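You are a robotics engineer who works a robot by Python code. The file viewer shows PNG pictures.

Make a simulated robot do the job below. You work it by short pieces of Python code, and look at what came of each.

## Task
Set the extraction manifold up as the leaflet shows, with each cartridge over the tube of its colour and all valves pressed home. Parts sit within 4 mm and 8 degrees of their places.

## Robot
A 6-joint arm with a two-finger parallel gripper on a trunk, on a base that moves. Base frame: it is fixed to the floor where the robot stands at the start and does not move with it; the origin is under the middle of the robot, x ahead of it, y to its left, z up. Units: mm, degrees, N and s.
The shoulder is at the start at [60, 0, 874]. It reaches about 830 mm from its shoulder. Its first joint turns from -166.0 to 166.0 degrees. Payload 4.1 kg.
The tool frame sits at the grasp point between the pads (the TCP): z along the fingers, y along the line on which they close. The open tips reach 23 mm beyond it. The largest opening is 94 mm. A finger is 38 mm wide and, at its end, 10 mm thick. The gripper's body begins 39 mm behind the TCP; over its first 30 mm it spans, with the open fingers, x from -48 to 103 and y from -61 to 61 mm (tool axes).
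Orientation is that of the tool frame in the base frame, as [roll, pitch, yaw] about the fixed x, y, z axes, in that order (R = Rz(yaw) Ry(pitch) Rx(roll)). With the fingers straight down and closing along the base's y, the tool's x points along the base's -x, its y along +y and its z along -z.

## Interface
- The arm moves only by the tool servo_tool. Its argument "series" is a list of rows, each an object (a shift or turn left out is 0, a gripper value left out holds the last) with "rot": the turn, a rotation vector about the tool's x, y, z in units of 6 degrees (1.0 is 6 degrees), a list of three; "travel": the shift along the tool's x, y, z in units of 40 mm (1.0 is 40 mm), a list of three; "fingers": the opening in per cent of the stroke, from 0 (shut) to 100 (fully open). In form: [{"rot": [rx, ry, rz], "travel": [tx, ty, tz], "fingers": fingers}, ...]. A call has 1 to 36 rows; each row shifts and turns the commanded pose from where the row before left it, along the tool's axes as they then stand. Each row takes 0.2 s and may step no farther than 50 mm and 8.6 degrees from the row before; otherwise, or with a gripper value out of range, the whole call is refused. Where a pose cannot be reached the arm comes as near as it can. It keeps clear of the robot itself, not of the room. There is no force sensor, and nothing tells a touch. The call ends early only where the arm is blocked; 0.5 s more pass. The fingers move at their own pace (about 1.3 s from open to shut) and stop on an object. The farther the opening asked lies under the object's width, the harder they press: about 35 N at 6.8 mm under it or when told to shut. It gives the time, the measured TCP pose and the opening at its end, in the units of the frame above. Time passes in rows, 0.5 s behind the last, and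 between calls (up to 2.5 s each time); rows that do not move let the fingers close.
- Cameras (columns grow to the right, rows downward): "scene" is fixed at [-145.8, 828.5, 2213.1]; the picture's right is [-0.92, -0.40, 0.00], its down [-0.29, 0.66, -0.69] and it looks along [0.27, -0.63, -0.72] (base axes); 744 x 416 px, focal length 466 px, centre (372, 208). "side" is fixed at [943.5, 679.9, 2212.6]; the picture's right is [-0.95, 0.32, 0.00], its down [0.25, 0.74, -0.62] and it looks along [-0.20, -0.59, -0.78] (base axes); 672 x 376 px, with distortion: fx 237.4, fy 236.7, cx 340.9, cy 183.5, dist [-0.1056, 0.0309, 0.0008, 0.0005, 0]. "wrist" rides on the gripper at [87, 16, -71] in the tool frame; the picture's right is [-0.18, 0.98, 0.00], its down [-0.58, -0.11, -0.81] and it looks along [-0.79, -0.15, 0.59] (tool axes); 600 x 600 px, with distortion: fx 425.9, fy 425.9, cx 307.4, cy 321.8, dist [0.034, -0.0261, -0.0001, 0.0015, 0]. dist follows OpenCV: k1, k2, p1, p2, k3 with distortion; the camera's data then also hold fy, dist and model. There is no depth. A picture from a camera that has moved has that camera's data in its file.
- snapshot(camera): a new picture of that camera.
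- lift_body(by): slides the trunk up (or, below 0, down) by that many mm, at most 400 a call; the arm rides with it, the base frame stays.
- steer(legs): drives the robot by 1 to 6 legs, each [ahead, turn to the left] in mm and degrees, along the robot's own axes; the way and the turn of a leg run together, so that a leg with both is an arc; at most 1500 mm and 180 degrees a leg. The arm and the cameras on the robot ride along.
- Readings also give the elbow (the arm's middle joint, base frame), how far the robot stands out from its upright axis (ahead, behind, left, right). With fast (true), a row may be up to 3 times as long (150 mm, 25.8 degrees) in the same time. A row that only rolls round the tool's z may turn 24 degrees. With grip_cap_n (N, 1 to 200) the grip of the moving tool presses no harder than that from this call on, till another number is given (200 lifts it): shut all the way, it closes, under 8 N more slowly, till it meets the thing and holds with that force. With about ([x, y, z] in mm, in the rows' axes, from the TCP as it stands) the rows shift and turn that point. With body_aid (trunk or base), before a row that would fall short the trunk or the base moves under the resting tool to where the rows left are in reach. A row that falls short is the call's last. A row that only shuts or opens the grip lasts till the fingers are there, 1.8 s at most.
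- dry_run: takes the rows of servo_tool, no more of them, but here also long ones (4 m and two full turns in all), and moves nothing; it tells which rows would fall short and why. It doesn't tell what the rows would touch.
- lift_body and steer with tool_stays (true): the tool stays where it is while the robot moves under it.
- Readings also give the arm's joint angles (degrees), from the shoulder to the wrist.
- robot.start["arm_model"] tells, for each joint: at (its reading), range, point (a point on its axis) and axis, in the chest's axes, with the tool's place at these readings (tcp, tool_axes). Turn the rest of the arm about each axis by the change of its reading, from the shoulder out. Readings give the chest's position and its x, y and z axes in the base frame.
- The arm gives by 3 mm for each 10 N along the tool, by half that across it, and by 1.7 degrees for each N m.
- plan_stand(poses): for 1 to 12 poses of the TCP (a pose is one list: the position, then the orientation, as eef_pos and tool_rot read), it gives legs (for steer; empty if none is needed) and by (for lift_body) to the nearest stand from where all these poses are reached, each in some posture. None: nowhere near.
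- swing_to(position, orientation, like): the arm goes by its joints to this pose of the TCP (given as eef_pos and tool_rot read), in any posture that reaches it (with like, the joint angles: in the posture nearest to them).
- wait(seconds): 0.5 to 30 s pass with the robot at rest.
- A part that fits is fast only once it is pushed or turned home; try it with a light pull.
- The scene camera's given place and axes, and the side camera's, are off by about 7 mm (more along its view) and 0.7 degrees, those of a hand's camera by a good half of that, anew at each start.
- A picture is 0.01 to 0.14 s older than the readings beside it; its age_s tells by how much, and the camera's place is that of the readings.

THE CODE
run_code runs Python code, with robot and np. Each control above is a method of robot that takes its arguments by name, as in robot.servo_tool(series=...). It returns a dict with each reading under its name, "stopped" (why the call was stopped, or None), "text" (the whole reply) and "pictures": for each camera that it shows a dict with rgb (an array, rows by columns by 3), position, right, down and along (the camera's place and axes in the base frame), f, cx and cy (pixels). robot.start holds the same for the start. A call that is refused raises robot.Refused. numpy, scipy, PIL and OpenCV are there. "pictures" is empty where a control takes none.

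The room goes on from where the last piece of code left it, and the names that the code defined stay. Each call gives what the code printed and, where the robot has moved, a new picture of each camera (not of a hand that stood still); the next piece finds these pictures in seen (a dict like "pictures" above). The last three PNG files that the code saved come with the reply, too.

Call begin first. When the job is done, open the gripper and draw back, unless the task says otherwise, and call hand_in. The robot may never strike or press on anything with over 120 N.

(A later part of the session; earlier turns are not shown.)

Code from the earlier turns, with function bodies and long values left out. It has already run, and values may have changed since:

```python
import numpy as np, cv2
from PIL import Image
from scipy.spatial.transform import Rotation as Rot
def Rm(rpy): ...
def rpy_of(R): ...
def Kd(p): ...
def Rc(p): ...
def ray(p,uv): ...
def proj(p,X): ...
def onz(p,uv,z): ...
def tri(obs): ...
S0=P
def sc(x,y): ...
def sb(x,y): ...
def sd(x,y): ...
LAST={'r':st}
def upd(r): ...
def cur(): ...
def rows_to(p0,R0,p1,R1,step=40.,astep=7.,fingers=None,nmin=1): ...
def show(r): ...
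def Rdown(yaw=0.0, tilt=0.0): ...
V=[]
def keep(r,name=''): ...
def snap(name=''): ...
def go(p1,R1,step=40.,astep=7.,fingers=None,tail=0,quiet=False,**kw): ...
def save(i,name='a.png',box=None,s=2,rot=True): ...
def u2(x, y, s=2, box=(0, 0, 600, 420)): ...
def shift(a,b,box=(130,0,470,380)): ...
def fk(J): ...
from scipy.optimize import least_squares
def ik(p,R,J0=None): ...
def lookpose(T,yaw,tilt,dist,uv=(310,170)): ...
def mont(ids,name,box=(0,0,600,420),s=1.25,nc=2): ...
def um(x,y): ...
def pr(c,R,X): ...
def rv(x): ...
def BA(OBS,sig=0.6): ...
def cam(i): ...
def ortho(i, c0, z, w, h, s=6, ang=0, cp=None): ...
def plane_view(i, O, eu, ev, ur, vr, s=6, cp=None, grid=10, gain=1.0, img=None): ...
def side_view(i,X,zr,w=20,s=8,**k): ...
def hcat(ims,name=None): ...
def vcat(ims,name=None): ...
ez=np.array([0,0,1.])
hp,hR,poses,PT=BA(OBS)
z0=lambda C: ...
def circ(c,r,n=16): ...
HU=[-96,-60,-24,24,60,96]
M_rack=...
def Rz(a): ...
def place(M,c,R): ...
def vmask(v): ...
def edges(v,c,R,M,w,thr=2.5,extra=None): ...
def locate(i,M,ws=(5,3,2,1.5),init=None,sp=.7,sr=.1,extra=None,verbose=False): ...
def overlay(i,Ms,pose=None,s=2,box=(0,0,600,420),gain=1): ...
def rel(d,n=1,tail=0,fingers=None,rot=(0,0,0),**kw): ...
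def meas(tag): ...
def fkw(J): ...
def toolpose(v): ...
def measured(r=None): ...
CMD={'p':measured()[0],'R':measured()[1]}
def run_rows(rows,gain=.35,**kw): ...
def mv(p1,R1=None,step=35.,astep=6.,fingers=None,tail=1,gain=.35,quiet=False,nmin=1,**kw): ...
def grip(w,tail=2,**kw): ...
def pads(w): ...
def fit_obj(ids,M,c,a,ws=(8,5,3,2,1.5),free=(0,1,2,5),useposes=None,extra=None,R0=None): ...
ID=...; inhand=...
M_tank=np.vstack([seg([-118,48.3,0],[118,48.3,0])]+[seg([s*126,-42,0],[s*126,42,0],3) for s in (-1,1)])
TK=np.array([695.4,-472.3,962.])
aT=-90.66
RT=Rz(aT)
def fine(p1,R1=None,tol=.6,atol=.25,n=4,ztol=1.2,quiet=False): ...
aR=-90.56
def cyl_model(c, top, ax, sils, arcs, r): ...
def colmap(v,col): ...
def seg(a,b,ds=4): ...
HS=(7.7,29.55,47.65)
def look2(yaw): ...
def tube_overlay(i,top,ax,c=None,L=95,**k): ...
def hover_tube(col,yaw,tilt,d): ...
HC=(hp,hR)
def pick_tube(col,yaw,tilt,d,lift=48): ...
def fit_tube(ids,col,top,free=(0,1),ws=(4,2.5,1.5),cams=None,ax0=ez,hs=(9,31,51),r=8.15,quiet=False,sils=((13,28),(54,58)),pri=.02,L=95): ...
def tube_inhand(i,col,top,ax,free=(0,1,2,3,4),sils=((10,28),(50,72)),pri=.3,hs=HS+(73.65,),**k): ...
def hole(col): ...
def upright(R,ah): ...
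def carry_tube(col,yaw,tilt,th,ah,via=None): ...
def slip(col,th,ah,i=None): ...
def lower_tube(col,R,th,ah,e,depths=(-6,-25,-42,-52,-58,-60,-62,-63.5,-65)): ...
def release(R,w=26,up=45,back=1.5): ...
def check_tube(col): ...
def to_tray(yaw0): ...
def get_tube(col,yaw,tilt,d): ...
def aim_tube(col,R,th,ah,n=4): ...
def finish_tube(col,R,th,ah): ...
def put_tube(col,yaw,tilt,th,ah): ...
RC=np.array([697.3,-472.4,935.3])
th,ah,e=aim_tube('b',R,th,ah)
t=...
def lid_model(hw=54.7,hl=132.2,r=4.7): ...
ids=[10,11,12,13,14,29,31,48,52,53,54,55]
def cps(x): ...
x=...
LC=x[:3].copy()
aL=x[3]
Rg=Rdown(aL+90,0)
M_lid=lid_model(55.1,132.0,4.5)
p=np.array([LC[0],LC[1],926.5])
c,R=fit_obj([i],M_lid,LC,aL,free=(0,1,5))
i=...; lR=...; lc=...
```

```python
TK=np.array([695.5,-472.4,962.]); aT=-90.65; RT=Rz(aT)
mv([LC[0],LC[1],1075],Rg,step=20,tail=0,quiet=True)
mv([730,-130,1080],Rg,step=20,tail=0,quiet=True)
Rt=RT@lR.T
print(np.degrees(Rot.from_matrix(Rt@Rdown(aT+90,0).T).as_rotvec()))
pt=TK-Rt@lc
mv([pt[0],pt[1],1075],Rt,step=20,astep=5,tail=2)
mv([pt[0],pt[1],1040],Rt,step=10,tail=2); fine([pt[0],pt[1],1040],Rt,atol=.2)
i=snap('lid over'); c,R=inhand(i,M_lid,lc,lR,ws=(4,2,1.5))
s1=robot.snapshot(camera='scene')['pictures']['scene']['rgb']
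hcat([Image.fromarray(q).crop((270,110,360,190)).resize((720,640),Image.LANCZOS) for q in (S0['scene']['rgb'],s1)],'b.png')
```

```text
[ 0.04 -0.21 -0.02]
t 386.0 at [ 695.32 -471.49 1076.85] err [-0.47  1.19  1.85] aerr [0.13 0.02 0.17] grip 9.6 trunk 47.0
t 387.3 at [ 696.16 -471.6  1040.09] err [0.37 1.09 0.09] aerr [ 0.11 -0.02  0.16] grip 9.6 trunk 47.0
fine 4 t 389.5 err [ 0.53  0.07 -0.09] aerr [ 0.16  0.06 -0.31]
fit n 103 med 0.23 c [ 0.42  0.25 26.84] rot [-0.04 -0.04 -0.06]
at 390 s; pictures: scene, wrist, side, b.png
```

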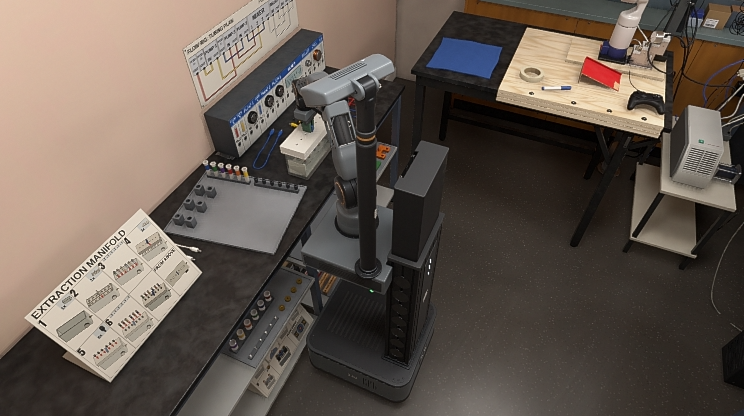

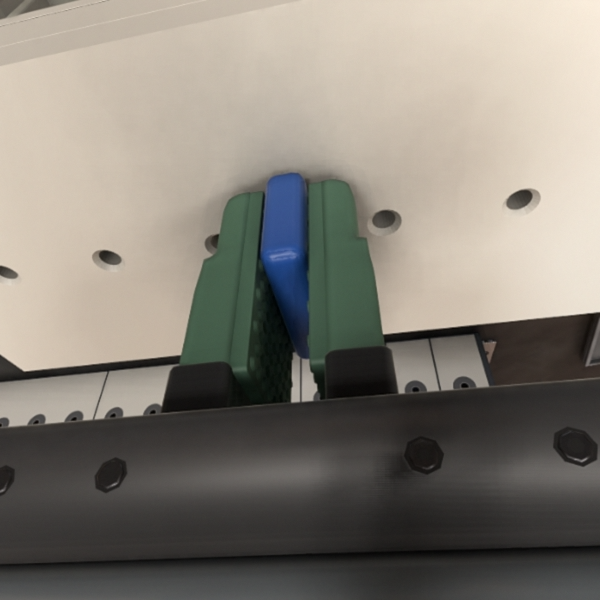

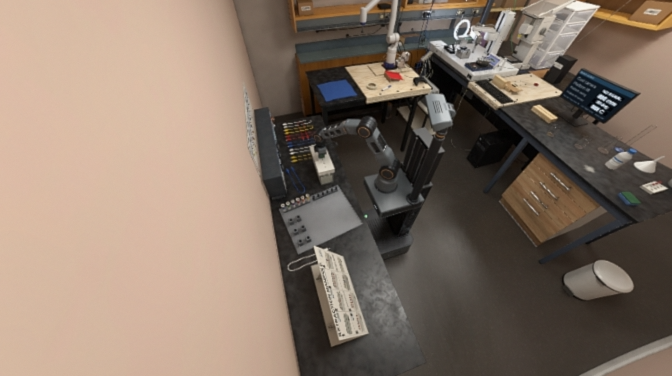

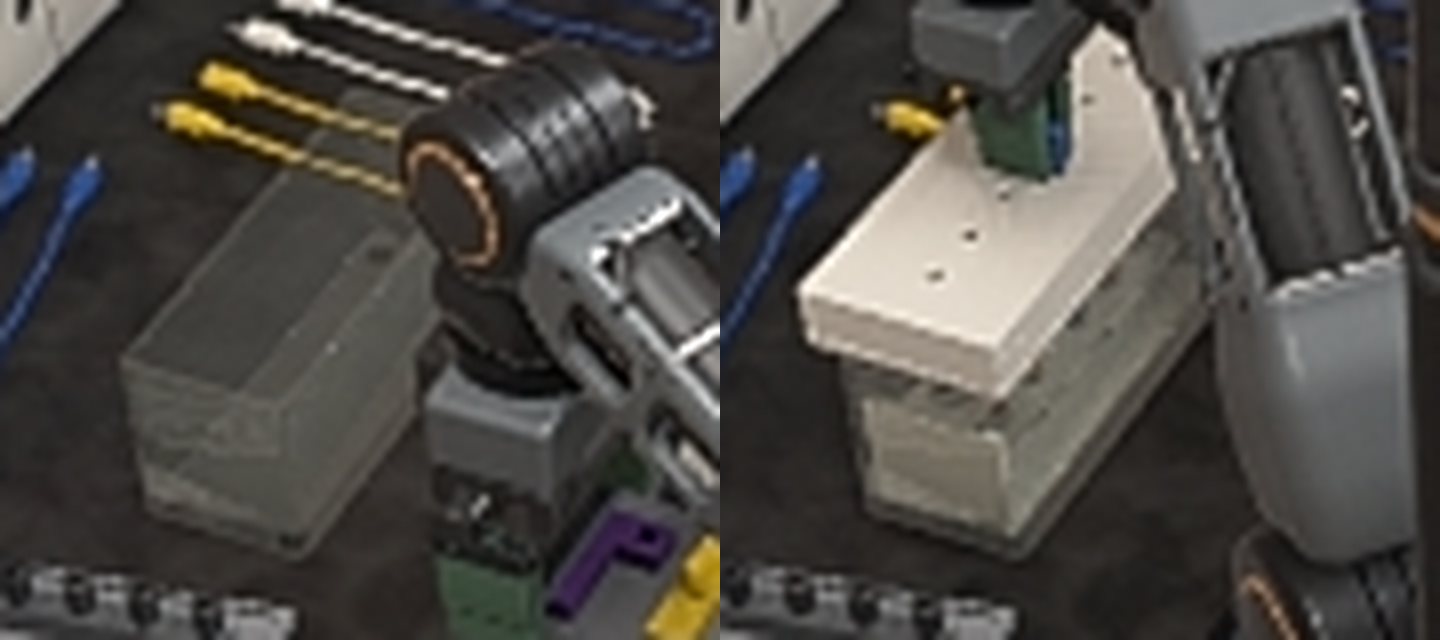

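```python
mv([pt[0],pt[1],1026],Rt,step=6,tail=1); fine([pt[0],pt[1],1026],Rt,atol=.22,tol=.55,n=5)
for z in (1022.5,1020,1018,1016.5,1015,1013.5,1012):
    mv([pt[0],pt[1],z],Rt,gain=0,tail=2)
    i=snap('lid down'); c,R=inhand(i,M_lid,lc,lR,ws=(4,2,1.5))
    if np.linalg.norm(c-lc)>.5 or measured()[0][2]-z>2.2: break
```

```text
t 390.5 at [ 694.86 -473.56 1025.07] err [-0.93 -0.88 -0.93] aerr [ 0.16  0.06 -0.38] grip 9.6 trunk 47.0
fine 5 t 393.5 err [ 0.08 -0.38  0.5 ] aerr [-0.04  0.09 -0.21]
t 394.2 at [ 695.63 -473.28 1023.19] err [-0.16 -0.59  0.69] aerr [ 0.04  0.02 -0.12] grip 9.6 trunk 47.0
fit n 103 med 0.23 c [ 0.43  0.26 26.83] rot [-0.08 -0.03 -0.07]
t 394.9 at [ 695.4  -472.96 1020.78] err [-0.39 -0.28  0.78] aerr [ 0.    0.02 -0.15] grip 9.6 trunk 47.0
fit n 103 med 0.21 c [ 0.44  0.28 26.84] rot [-0.13 -0.03 -0.08]
t 395.6 at [ 695.84 -473.51 1020.27] err [ 0.05 -0.83  2.27] aerr [-0.    0.09 -0.04] grip 9.6 trunk 47.0
fit n 104 med 0.23 c [ 0.42  0.29 26.85] rot [-0.11 -0.04 -0.07]
at 396 s; pictures: scene, wrist, side
```

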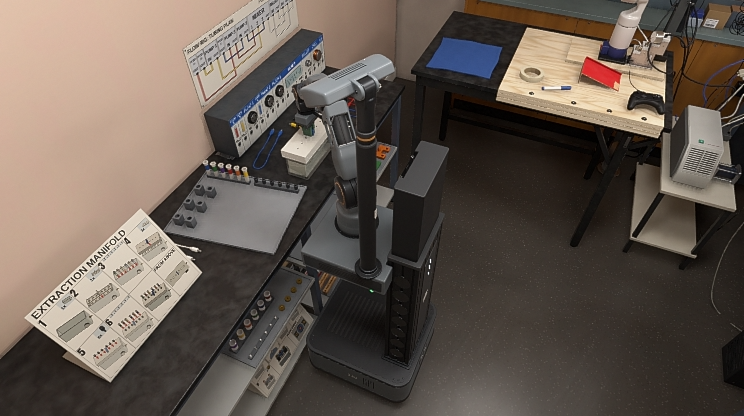

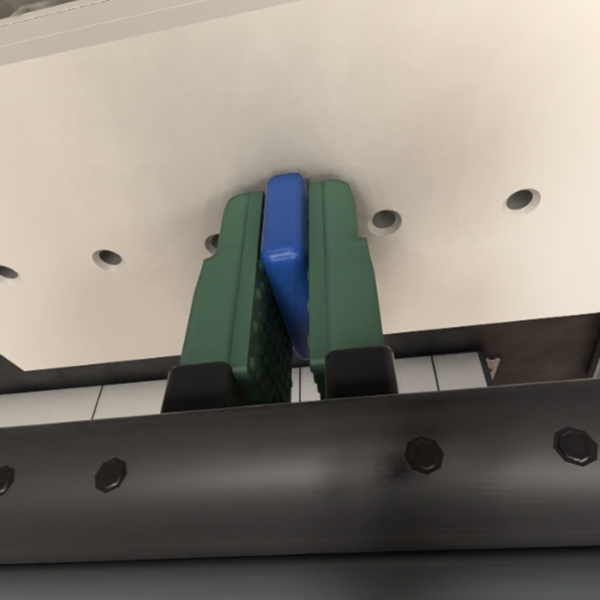

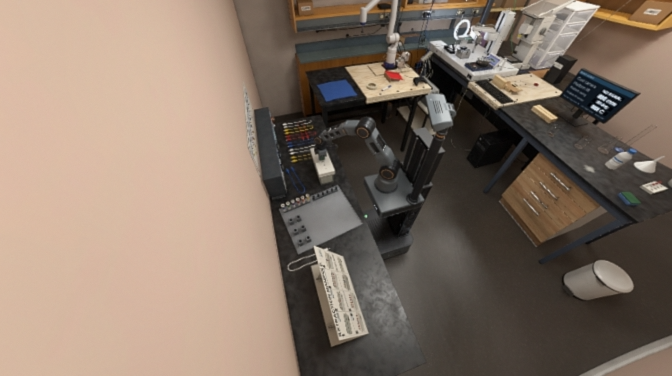

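```python
mv([pt[0],pt[1],1015.5],Rt,gain=0,tail=2)
i=snap('lid down'); c,R=inhand(i,M_lid,lc,lR,ws=(4,2,1.5))
mv([pt[0],pt[1],1019.5],Rt,gain=0,tail=2)
grip(30)
i=snap('lid released'); c,R=inhand(i,M_lid,lc,lR,ws=(6,4,2,1.5))
mv([pt[0],pt[1],1075],Rt,step=12,tail=1,gain=0)
LC=np.array([TK[0],TK[1],993.6]); lv=[]
for a in [(LC,0,-10,300),(LC+[0,0,-30],-15,30,300,(310,100))]:
    p,R=lookpose(*a); print(p,ik(p,R))
p,R=lookpose(LC,0,-10,300); mv(p,R,fingers=100,tail=3); lv.append(snap('lid on'))
c,R=fit_obj(lv,M_lid,LC,aT,free=(0,1,2,3,4,5),ws=(5,3,2,1.5))
overlay(lv[0],[place(M_lid,c,R)]).save('a.png')
```

```text
t 396.3 at [ 696.15 -473.79 1020.63] err [ 0.36 -1.11  5.13] aerr [-0.05  0.04 -0.04] grip 9.6 trunk 47.0
fit n 104 med 0.23 c [ 0.43  0.29 26.86] rot [-0.11 -0.04 -0.08]
t 397.0 at [ 696.23 -473.08 1020.27] err [ 0.44 -0.39  0.77] aerr [-0.    0.09  0.03] grip 9.6 trunk 47.0
grip 29.3 t 398.2 e [-0.16 -1.38 -1.9 ]
fit n 77 med 0.14 c [ 0.09  0.71 24.66] rot [-0.13 -0.83 -0.02]
t 399.8 at [ 695.44 -472.71 1071.4 ] err [-0.34 -0.03 -3.6 ] aerr [-0.08  0.    0.03] grip 29.7 trunk 47.0
[ 649.45 -459.75 1181.35] (array([ 40.7,  16. ,   0. ,  88. ,  -6.7,  83.5, -40.7]), 0.0)
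[ 565.79 -431.24 1113.35] (array([ 59.9,  -8.3,   0. , 132.6,  34.7,  39.2, -70.1]), 0.0)
t 401.2 at [ 650.85 -459.72 1177.46] err [ 1.41  0.03 -3.89] aerr [ 0.18 -0.18 -0.23] grip 94.2 trunk 47.0
fit n 234 med 0.13 c [ 695.32 -472.69  994.06] rot [  0.02   0.07 -90.71]
at 401 s; pictures: scene, wrist, side, a.png
```

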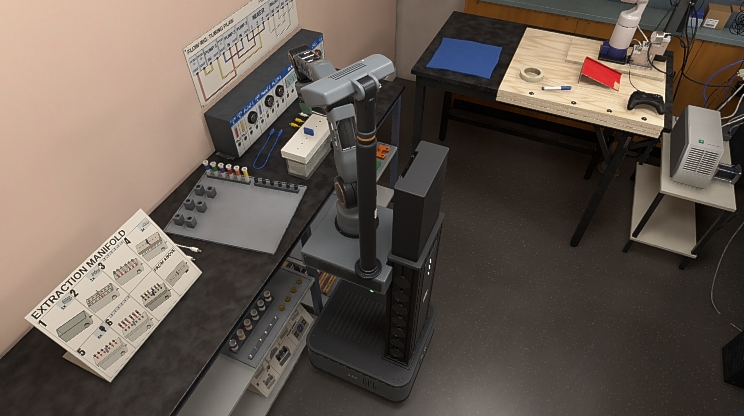

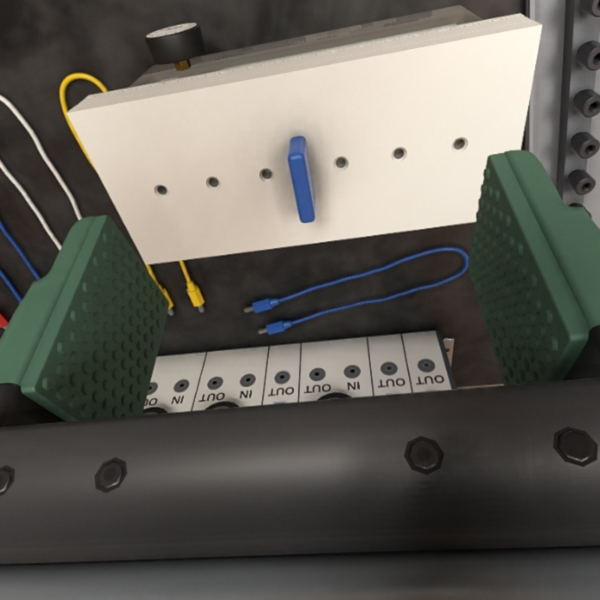

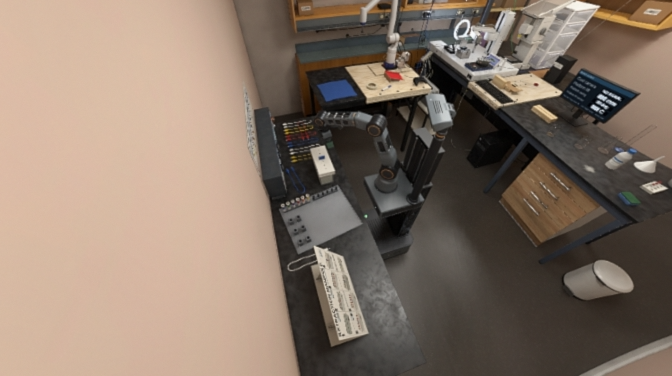

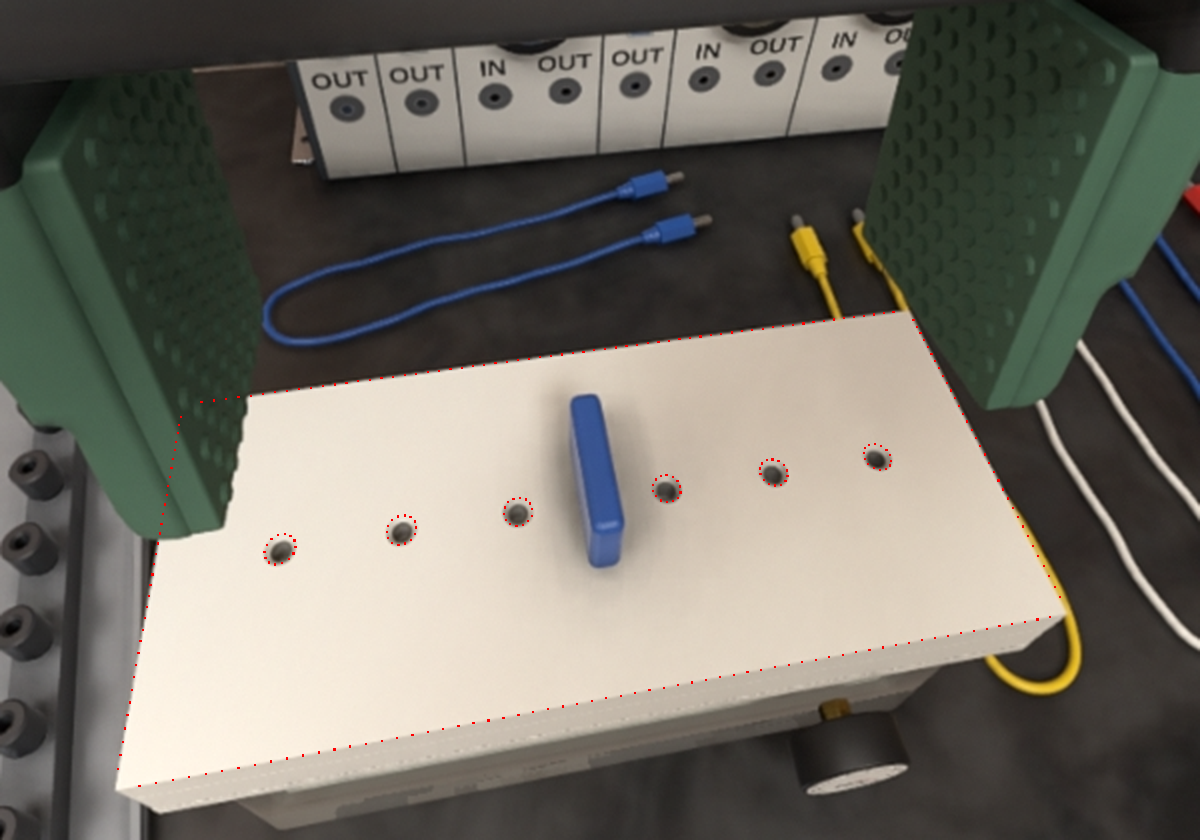

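```python
for a in [(LC+[0,10,0],-90,-15,260),(LC+[0,-10,0],89,-15,260)]:
    p,R=lookpose(*a); mv(p,R,tail=3); lv.append(snap('lid on'))
for i in lv: fit_obj([i],M_lid,[695.3,-472.7,994],aT,free=(0,1,2,5),ws=(3,2,1.5))
LC,LR=fit_obj(lv,M_lid,[695.3,-472.7,994],aT,free=(0,1,2,5),ws=(3,2,1.5)); aLd=float(rpy_of(LR)[2])
Wc=np.mean([PT['W%d'%k] for k in range(6)],0); eW=look2(8.94)
WP=[Wc+(k-2.5)*34*eW for k in range(6)]; print(np.array(WP)-[PT['W%d'%k] for k in range(6)])
M_valve=np.vstack([circ([0,0,0],4.0,20),circ([0,0,0],6.9,28)])
mv([790,-300,1100],Rdown(45,0),fingers=34,tail=0,gain=0,quiet=True)
Rg=Rdown(8.94,0); p=WP[5]-6*eW
mv(p+[0,0,100],Rg,tail=1); mv(p+[0,0,45],Rg,step=20,tail=2)
i=snap('W5 hover'); fit_obj([i],M_valve,WP[5],0,free=(0,1),ws=(5,3,2))
overlay(i,[place(M_valve,w,np.eye(3)) for w in WP[3:]],gain=1.8).save('a.png')
```

```text
t 405.1 at [ 702.95 -446.14 1144.32] err [-1.32 -0.47 -2.63] aerr [-0.14  0.14  0.14] grip 94.2 trunk 47.0
t 411.9 at [ 685.99 -499.2  1144.18] err [-0.44 -0.23 -2.77] aerr [ 0.02  0.07 -0.06] grip 94.2 trunk 47.0
fit n 231 med 0.12 c [ 695.33 -472.67  994.02] rot [  0.     0.   -90.72]
fit n 201 med 0.17 c [ 696.09 -472.04  994.35] rot [  0.     0.   -90.78]
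fit n 207 med 0.13 c [ 695.69 -473.26  994.45] rot [  0.     0.   -90.78]
fit n 638 med 0.37 c [ 695.73 -472.67  993.65] rot [  0.     0.   -90.74]
[[-0.27 -0.06  0.02]
 [ 0.13 -0.29  0.18]
 [ 0.04 -0.09  0.01]
 [-0.1  -0.06  0.17]
 [ 0.14  0.14 -0.12]
 [ 0.06  0.36 -0.26]]
t 415.7 at [ 816.89 -242.22 1001.43] err [-2.03 -0.23 -1.49] aerr [-0.03  0.21 -0.1 ] grip 32.6 trunk 47.0
t 416.8 at [ 816.11 -240.93  946.49] err [-2.81  1.07 -1.44] aerr [ 0.06  0.27 -0.04] grip 32.6 trunk 47.0
fit n 36 med 0.27 c [ 824.78 -241.    902.93] rot [0. 0. 0.]
at 417 s; pictures: scene, wrist, side, a.png
```

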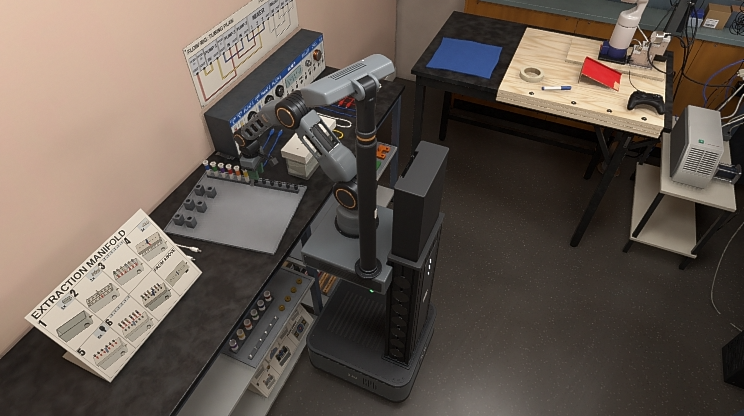

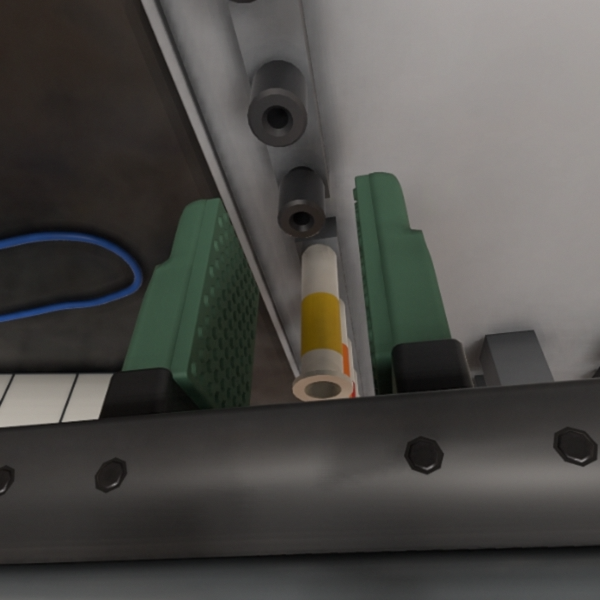

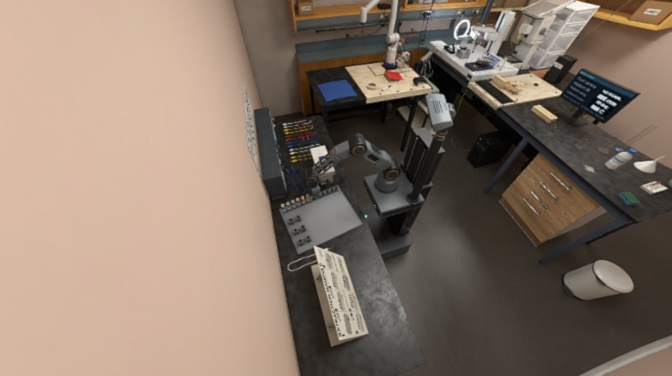

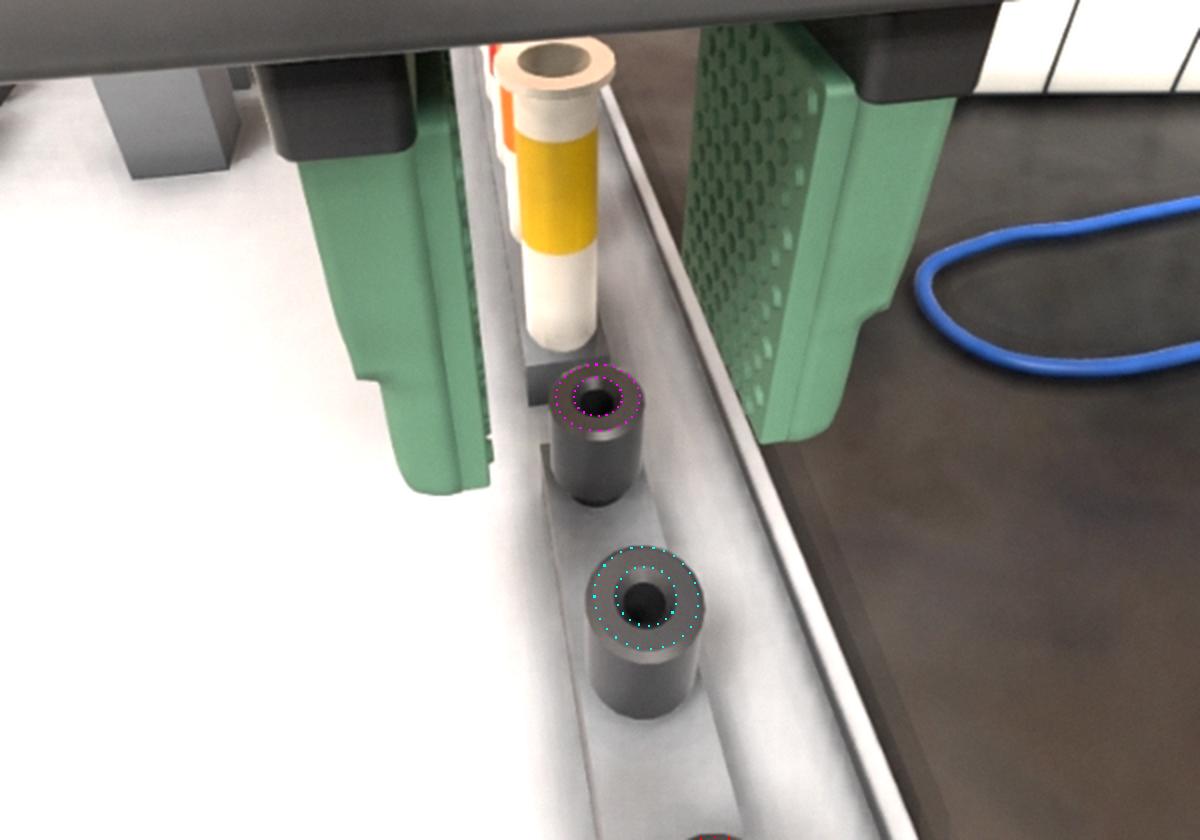

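```python
LC=np.array([695.7,-472.7,994.0]); aLd=-90.75; LR=Rz(aLd)
mv.__defaults__=tuple(.6 if k==5 else v for k,v in enumerate(mv.__defaults__)); print(mv.__defaults__)
def valve_model(c,top,ax,sil=True):
    a=np.cross(ez,ax); Rv=Rot.from_rotvec(a/np.linalg.norm(a)*np.arccos(np.clip(ax[2],-1,1))).as_matrix() if np.linalg.norm(a)>1e-6 else np.diag([1,np.sign(ax[2]),np.sign(ax[2])])
    return place(M_valve,top,Rv)
fine(p+[0,0,40],Rg,n=2)
mv(p+[0,0,10],Rg,step=8); fine(p+[0,0,10],Rg,n=3,ztol=.8)
i=snap('W5 at'); c,_=fit_obj([i],M_valve,WP[5],0,free=(0,1),ws=(5,3,2))
if np.linalg.norm(c-WP[5])<2.5:
    grip(0,tail=3); i=snap('W5 grip'); q,Q=toolpose(V[i]); vt=Q.T@(WP[5]-q); va=Q.T@ez; print('exp',vt,va)
    fit_obj([i],M_valve,vt,0,free=(0,1),ws=(5,3,2),useposes={i:ID},R0=Q.T)
    mv(CMD['p']+[0,0,30],Rg,step=6,tail=2); i=snap('W5 lifted')
    fit_obj([i],M_valve,vt,0,free=(0,1),ws=(5,3,2),useposes={i:ID},R0=Q.T)
    overlay(i,[place(M_valve,vt,Q.T)],ID,s=4,box=(200,130,400,380),gain=2).save('a.png')
    c0=hp-vt; c0-=va*(c0@va); c0/=np.linalg.norm(c0)
    plane_view(i,vt,np.cross(va,c0),va,(-20,20),(-55,15),14,cp=HC,gain=2,grid=5).save('b.png')
```

```text
(None, 35.0, 6.0, None, 1, 0.6, False, 1)
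fine 1 t 417.3 err [ 0.37 -0.4  -0.2 ] aerr [ 0.04  0.14 -0.04]
t 418.6 at [ 821.02 -241.74  912.92] err [ 2.1   0.25 -0.01] aerr [ 0.05  0.21 -0.04] grip 32.6 trunk 47.0
fine 3 t 420.4 err [-0.54 -0.12 -0.11] aerr [-0.04 -0.2   0.29]
fit n 46 med 0.34 c [ 824.63 -241.08  902.93] rot [0. 0. 0.]
grip 14.4 t 422.0 e [-0.54 -0.12 -0.14]
exp [-6.68  0.11 10.31] [-0. -0. -1.]
fit n 23 med 0.21 c [-6.5   0.07 10.31] rot [0. 0. 0.]
t 423.5 at [ 818.21 -241.87  943.  ] err [-0.71  0.13  0.07] aerr [-0.04 -0.2   0.22] grip 14.4 trunk 47.0
fit n 25 med 0.11 c [-6.48  0.07 10.31] rot [0. 0. 0.]
at 424 s; pictures: scene, wrist, side, a.png, b.png
```

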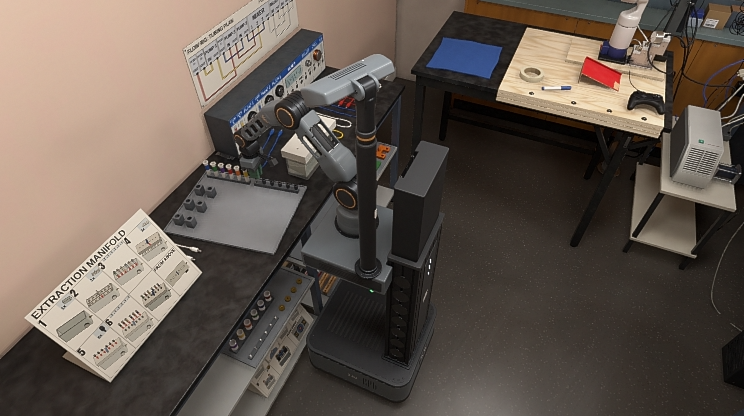

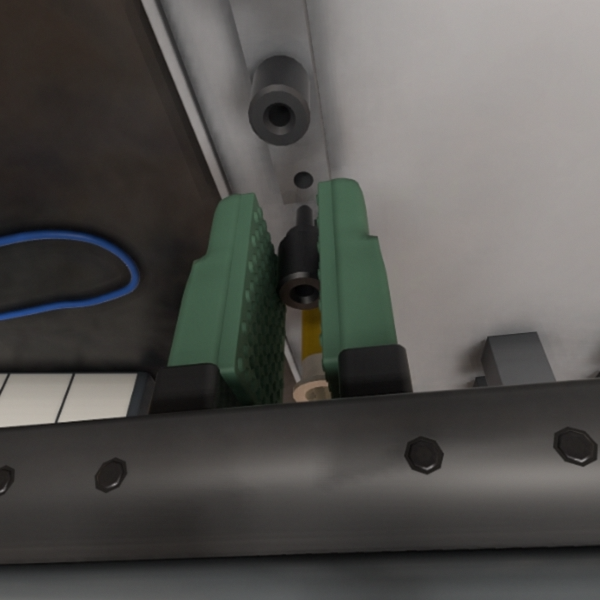

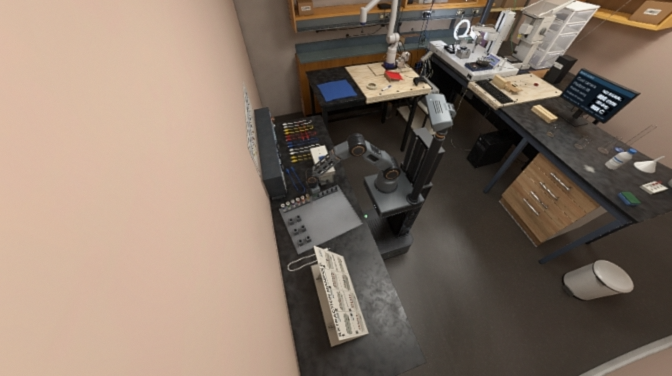

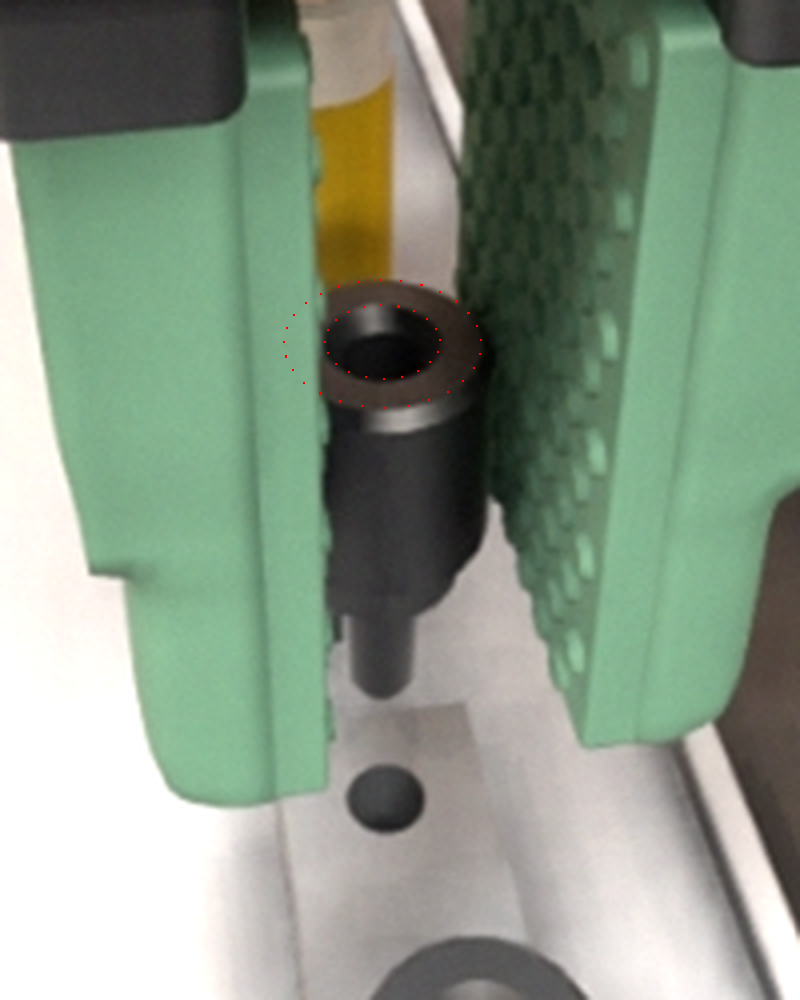

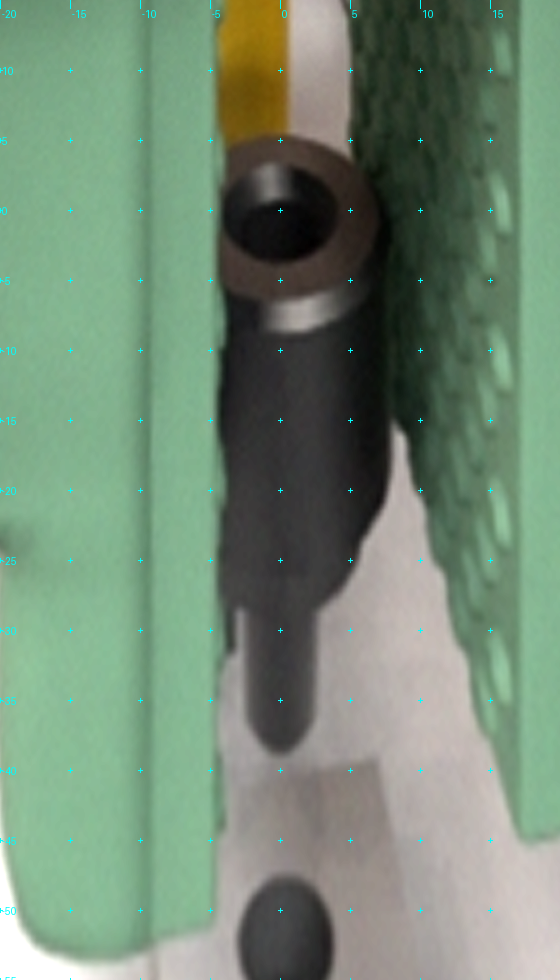

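```python
def perp_frame(ax):
    e1=np.cross([0,1,0],ax); e1/=np.linalg.norm(e1); return np.c_[e1,np.cross(ax,e1),ax]
def valve_M(c,top,ax):
    return np.vstack([place(M_valve,top,perp_frame(ax)),cyl_model(c,top,ax,[(28.5,34,2.6)],[(36.4,1.8,50)],2.6)])
def fit_held(i,Mf,top,ax,free=(0,1,4),ws=(4,2.5,1.5),pri=(.5,.5,.5,.5,.3),L=36.4,quiet=False,thr=2.,v=None):
    free=list(free); y=np.zeros(len(free)); pri=np.array(pri)[free]; v=v or V[i]
    def par(y):
        x=np.zeros(5);x[free]=y; return top+x[:3],rv([x[3],x[4],0])@ax
    for w in ws:
        ok,q,n=edges(v,*HC,Mf(hp,*par(y)),w,thr=thr)
        f=lambda y:np.r_[((pr(*HC,Mf(hp,*par(y))[ok,:3])-q[ok])*n[ok]).sum(1),y*pri]
        s=least_squares(f,y,loss='soft_l1',f_scale=.4); y=s.x
    t,a=par(y)
    if not quiet: print('held n',ok.sum(),'med',np.median(np.abs(s.fun)).round(2),'top',t,'tip',t-L*a)
    return t,a
def thin_mask(v):
    im=cv2.GaussianBlur(v['rgb'],(5,5),0).astype(int)
    g=((im[...,1]>im[...,0]*1.15+1)&(im[...,1]>im[...,2]*1.1+1)).astype(np.uint8)
    g=cv2.dilate(cv2.morphologyEx(g,cv2.MORPH_OPEN,np.ones((3,3),np.uint8)),np.ones((5,5),np.uint8))>0
    yy,xx=np.mgrid[:600,:600]; return {'rgb':v['rgb'],'mask':g|(yy>420-xx*.085)}
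def valve_inhand(i,t,a,**k): return fit_held(i,valve_M,t,a,v=thin_mask(V[i]),**k)
vt,va=valve_inhand(i,vt,va)
def port(u): return LC+LR@np.array([u,0,0])
def heldmask(t,a,L,r):
    m=np.zeros((600,600),np.uint8); uv=pr(*HC,[t,t-L*a]).round().astype(int); cv2.line(m,tuple(map(int,uv[0])),tuple(map(int,uv[1])),1,int(r)); return m>0
def aim_valve(u,vt,va,n=5,tol=.55):
    for k in range(n):
        i=snap('over port'); t,a=valve_inhand(i,vt,va,quiet=k>0)
        c,Rr=fit_obj([i],M_lid,LC,aLd,free=(0,1,5),ws=(4,2,1.5),extra=heldmask(t,a,36,22))
        pp,Q=toolpose(V[i]); e=pp+Q@(t-36.4*a)-(c+Rr@np.array([u,0,0])); q,Qm=measured(); e2=q+Qm@(t-36.4*a)-port(u); print('aim',e,'by readings',e2)
        e=.65*e+.35*e2
        if np.linalg.norm(e[:2])<tol or k==n-1 or np.linalg.norm(e[:2])>4: break
        mv(CMD['p']-.8*np.r_[e[:2],0],tail=2,gain=0,quiet=True)
    overlay(i,[place(M_lid,c,Rr),place(valve_M(hp,t,a),pp,Q)],s=3.5,box=(170,60,430,330),gain=1.1).save('a.png')
    return t,a,e
def carry_valve(u,yaw,vt,va):
    R=upright(Rdown(yaw,0),va); q=port(u)-R@(vt-36.4*va); p=CMD['p'].copy()
    mv([p[0],p[1],1100],step=28,tail=0,quiet=True,gain=0)
    mv(np.r_[q[:2],1100],R,step=25,tail=1,quiet=True)
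    mv(q+[0,0,14],R,step=14,tail=1,quiet=True); mv(q+[0,0,4.5],R,step=6,tail=1,quiet=True); fine(q+[0,0,4.5],R,n=2,tol=.8,atol=.4)
    return aim_valve(u,vt,va)
vt,va,e=carry_valve(-96,aLd,vt,va)
```

```text
held n 50 med 0.18 top [-6.49  0.05 10.31] tip [-6.45  0.1  46.71]
fine 0 t 431.1 err [-0.01 -0.51  0.72] aerr [ 0.18 -0.05 -0.16]
held n 41 med 0.2 top [-6.43  0.13 10.31] tip [-6.48  0.18 46.71]
fit n 102 med 0.15 c [ 695.9  -471.88  994.  ] rot [  0.     0.   -90.76]
aim [-0.24 -1.11  5.2 ] by readings [ 0.1  -0.38  5.2 ]
fit n 102 med 0.17 c [ 695.85 -471.84  994.  ] rot [  0.     0.   -90.76]
aim [-0.2  -1.14  5.24] by readings [ 0.1  -0.38  5.23]
fit n 101 med 0.16 c [ 695.84 -472.03  994.  ] rot [  0.     0.   -90.77]
aim [0.3  0.4  5.39] by readings [0.43 1.15 5.32]
fit n 101 med 0.1 c [ 695.62 -472.1   994.  ] rot [  0.     0.   -90.77]
aim [-0.69 -0.22  5.53] by readings [-0.5   0.46  5.27]
fit n 101 med 0.15 c [ 695.41 -471.86  994.  ] rot [  0.    0.  -90.8]
aim [-0.6  -0.36  5.13] by readings [-0.6   0.56  4.76]
at 434 s; pictures: scene, wrist, side, a.png
```

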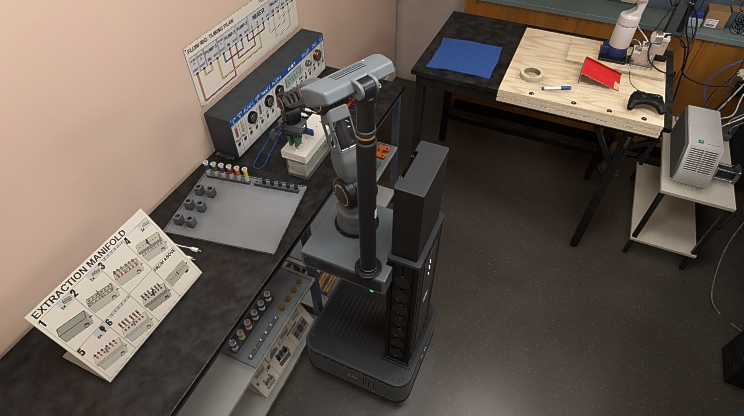

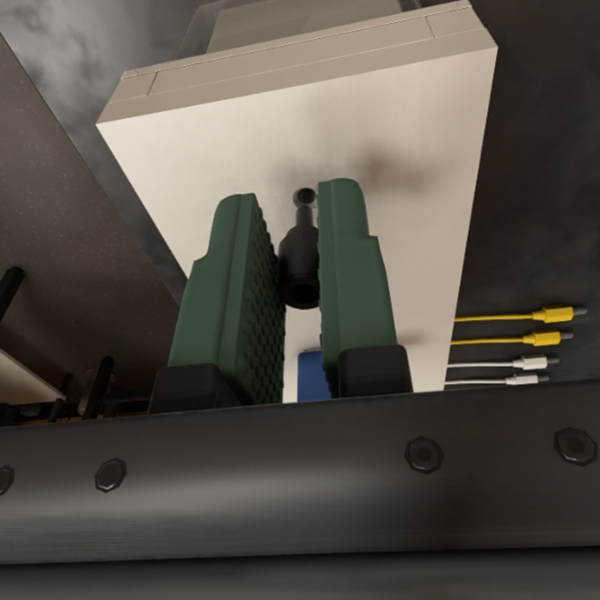

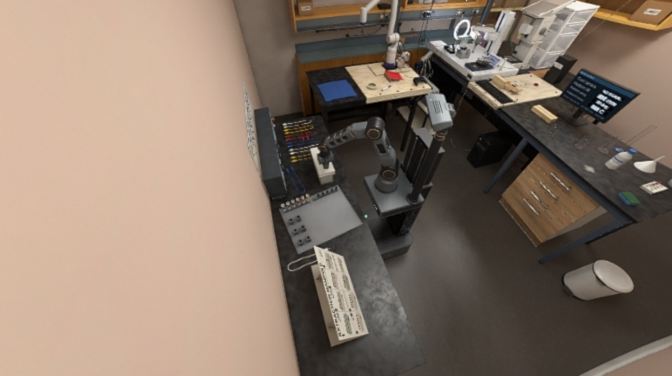

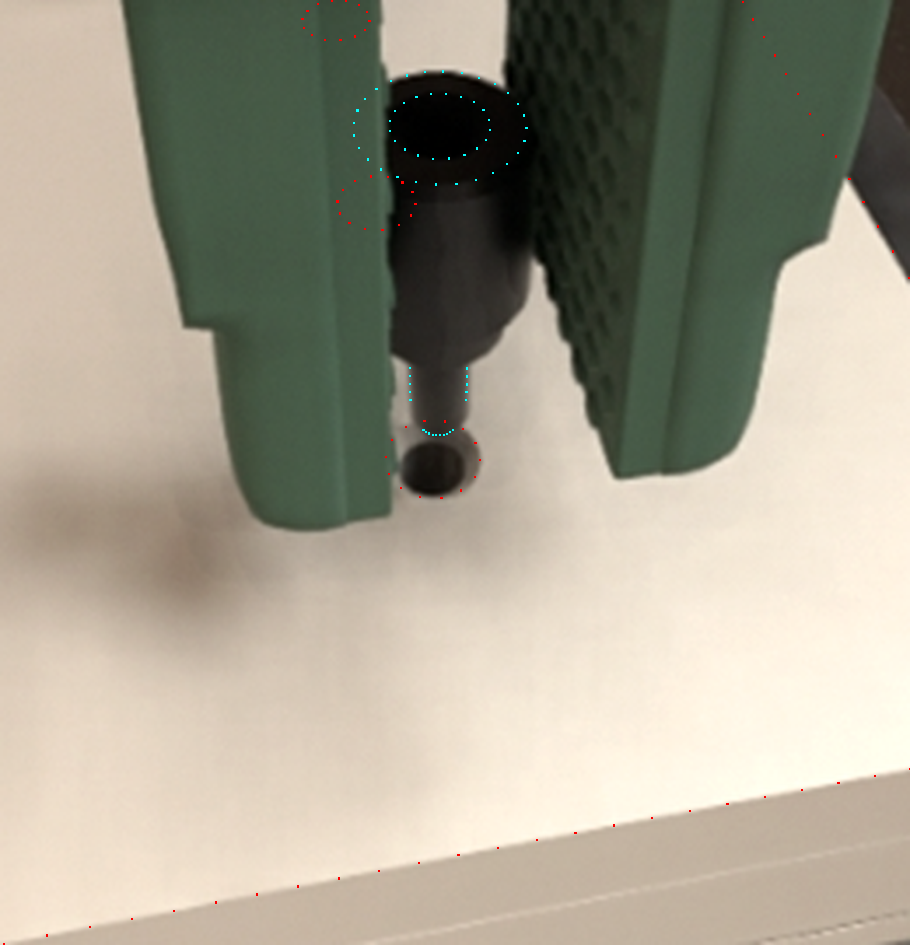

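```python
def vslip(i,vt,va):
    t,a=fit_held(i,lambda c,t,a:place(M_valve,t,perp_frame(a)),vt,va,free=(2,),ws=(6,3,1.5),pri=(.02,)*5,quiet=True,v=thin_mask(V[i])); return t[2]-vt[2]
def push_valve(vt,va,e,depths):
    q,Q=measured(); p0=CMD['p']-np.r_[.6*e[:2],0]; p0[2]=q[2]-e[2]; CMD['p'][2]=(CMD['p'][2]+q[2])/2
    s0=vslip(len(V)-1,vt,va); out=[]
    for dz in depths:
        mv(p0+[0,0,dz],step=3,tail=2,gain=0,quiet=True); i=snap('push'); s=vslip(i,vt,va)-s0; m=measured()[0]-p0
        print('cmd',dz,'meas',m,'slip',round(s,2),'tip',round(m[2]-s,2),'stop',LAST['r']['stopped']); out.append((dz,m[2],s))
        if abs(s)>1.5 or (dz>-9 and m[2]-dz>2.5): break
    return p0,out
p0,out=push_valve(vt,va,e,(-3,-7,-10,-13,-15,-17.5,-20))
save(len(V)-1,'a.png',box=(170,110,430,380),s=3.5)
```

```text
cmd -3 meas [-1.05 -0.25 -2.69] slip 0.02 tip -2.71 stop None
cmd -7 meas [-0.54 -0.01 -5.69] slip 0.02 tip -5.71 stop None
cmd -10 meas [-0.25  0.2  -8.34] slip 0.01 tip -8.36 stop None
cmd -13 meas [ -0.16   0.8  -10.46] slip -0.01 tip -10.45 stop None
cmd -15 meas [ -0.11   0.48 -11.34] slip 0.0 tip -11.35 stop None
cmd -17.5 meas [ -0.33   0.21 -14.54] slip -0.0 tip -14.53 stop None
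cmd -20 meas [  0.13  -0.16 -15.29] slip -0.01 tip -15.28 stop None
at 439 s; pictures: scene, wrist, side, a.png
```

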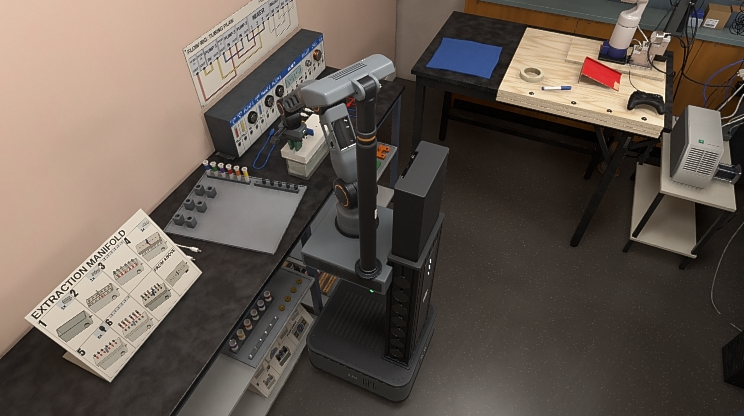

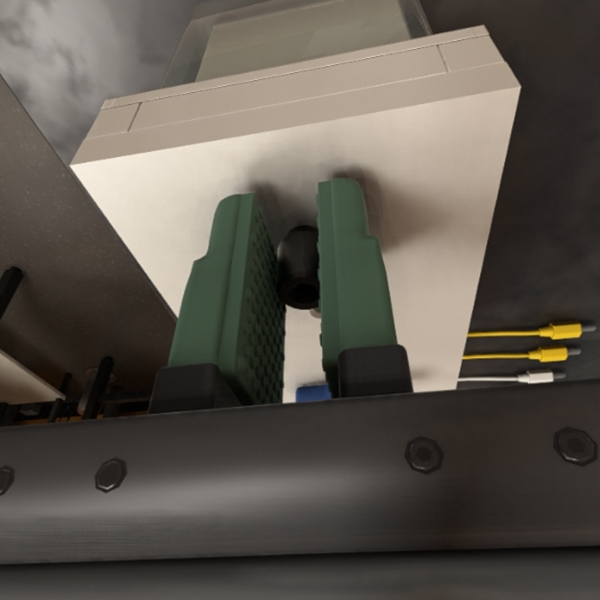

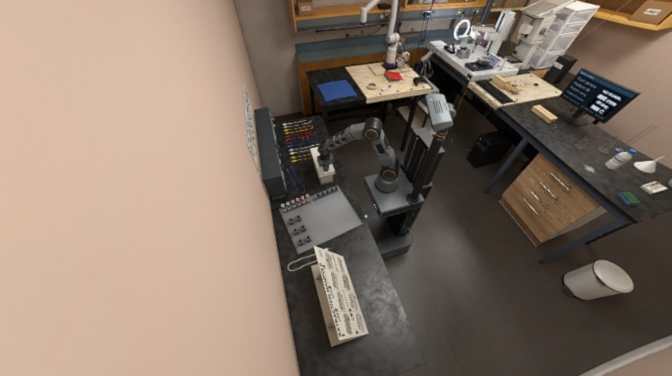

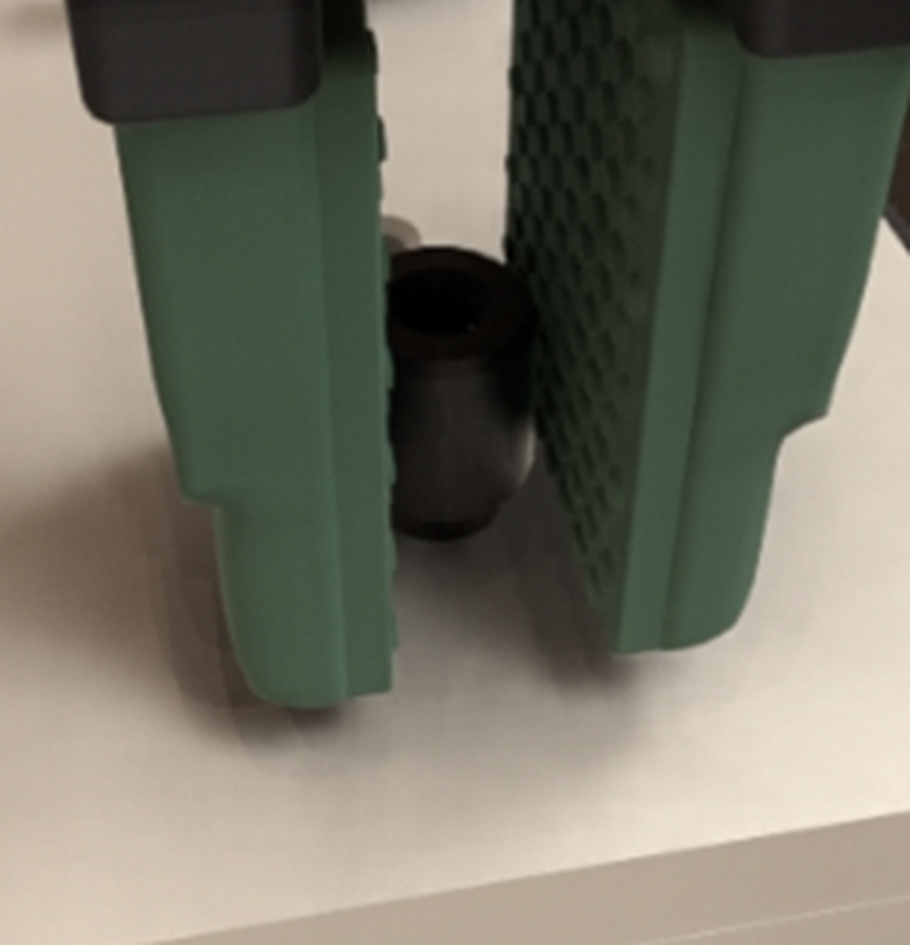

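```python
def lidz(i):
    # height of the held part's frame over the lid, from the picture
    pp,Q=toolpose(V[i]); import io,contextlib
    with contextlib.redirect_stdout(io.StringIO()): c,Rr=fit_obj([i],M_lid[84:],LC,aLd,free=(0,1,2,5),ws=(4,2,1.5))
    return pp-c
s0=vslip(len(V)-1,vt,va); print('now',lidz(len(V)-1))
for dz in (-23,-26,-16,-13.5,-15.5):
    mv(p0+[0,0,dz],step=3,tail=2,gain=0,quiet=True); i=snap('push'); s=vslip(i,vt,va)-s0; m=measured()[0]-p0
    print('cmd',dz,'meas',m,'slip',round(s,2),'vis',lidz(i),'stop',LAST['r']['stopped'])
```

```text
now [  1.27 102.19  31.57]
cmd -23 meas [  0.55   0.16 -15.32] slip 0.03 vis [  1.67 101.54  30.22] stop None
cmd -26 meas [  0.43  -0.46 -24.14] slip 1.16 vis [  1.19 101.61  23.84] stop None
cmd -16 meas [ -0.26  -0.73 -23.27] slip 1.04 vis [ 1.1  84.34 24.  ] stop None
cmd -13.5 meas [ -0.5   -0.05 -13.97] slip 1.0 vis [  1.56 102.62  32.44] stop None
cmd -15.5 meas [ -0.16   0.06 -15.67] slip 1.0 vis [  1.68 103.    30.78] stop None
at 445 s; pictures: scene, wrist, side
```

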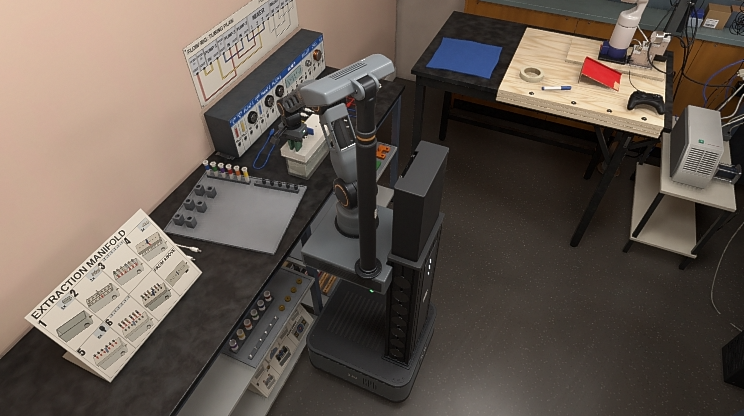

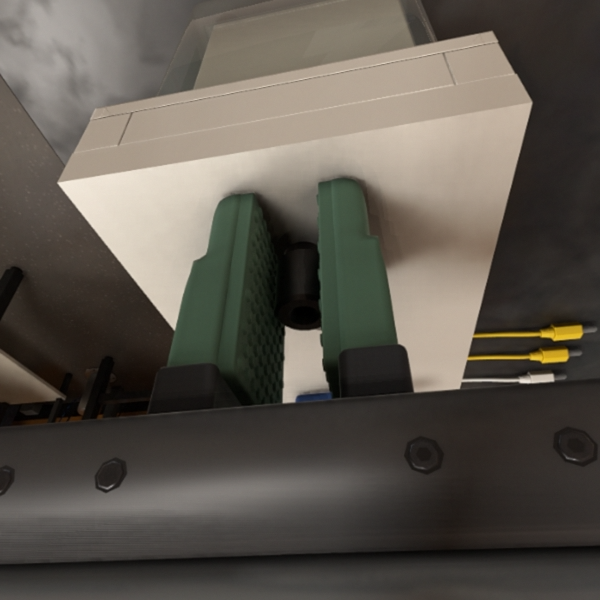

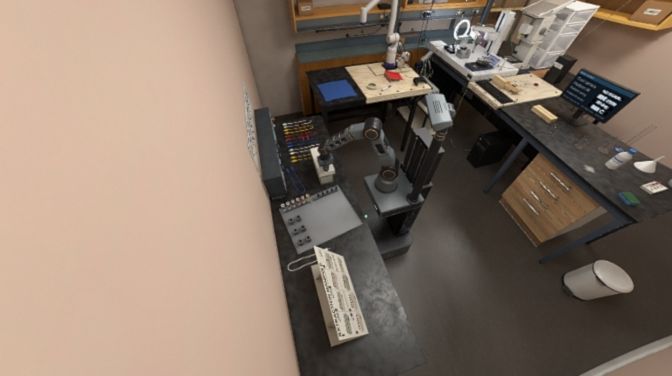

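```python
n=len(V)-1
mont([n-5,n-4,n-3,n-2,n-1,n],'a.png',box=(40,0,560,400),s=1.0,nc=3)
for dz in (-18,-20,-22,-23.5,-24.5):
    mv(p0+[0,0,dz],step=3,tail=2,gain=0,quiet=True); i=snap('back'); m=measured()[0]-p0
    print('cmd',dz,'meas',m,'stop',LAST['r']['stopped'])
c,Rr=fit_obj([i],M_lid[84:],LC,aLd,free=(0,1,2,3,4,5),ws=(6,4,2,1.5))
overlay(i,[place(M_lid,LC,LR)]).save('b.png')
```

```text
cmd -18 meas [ -0.13   0.25 -18.76] stop None
cmd -20 meas [  0.24   0.3  -20.74] stop None
cmd -22 meas [ -0.8    1.12 -21.9 ] stop None
cmd -23.5 meas [ -0.5    0.95 -22.08] stop None
cmd -24.5 meas [ -0.5    0.95 -22.08] stop None
fit n 49 med 0.04 c [ 696.05 -472.72  994.04] rot [ -0.11  -0.18 -90.67]
at 448 s; pictures: scene, wrist, side, a.png, b.png
```

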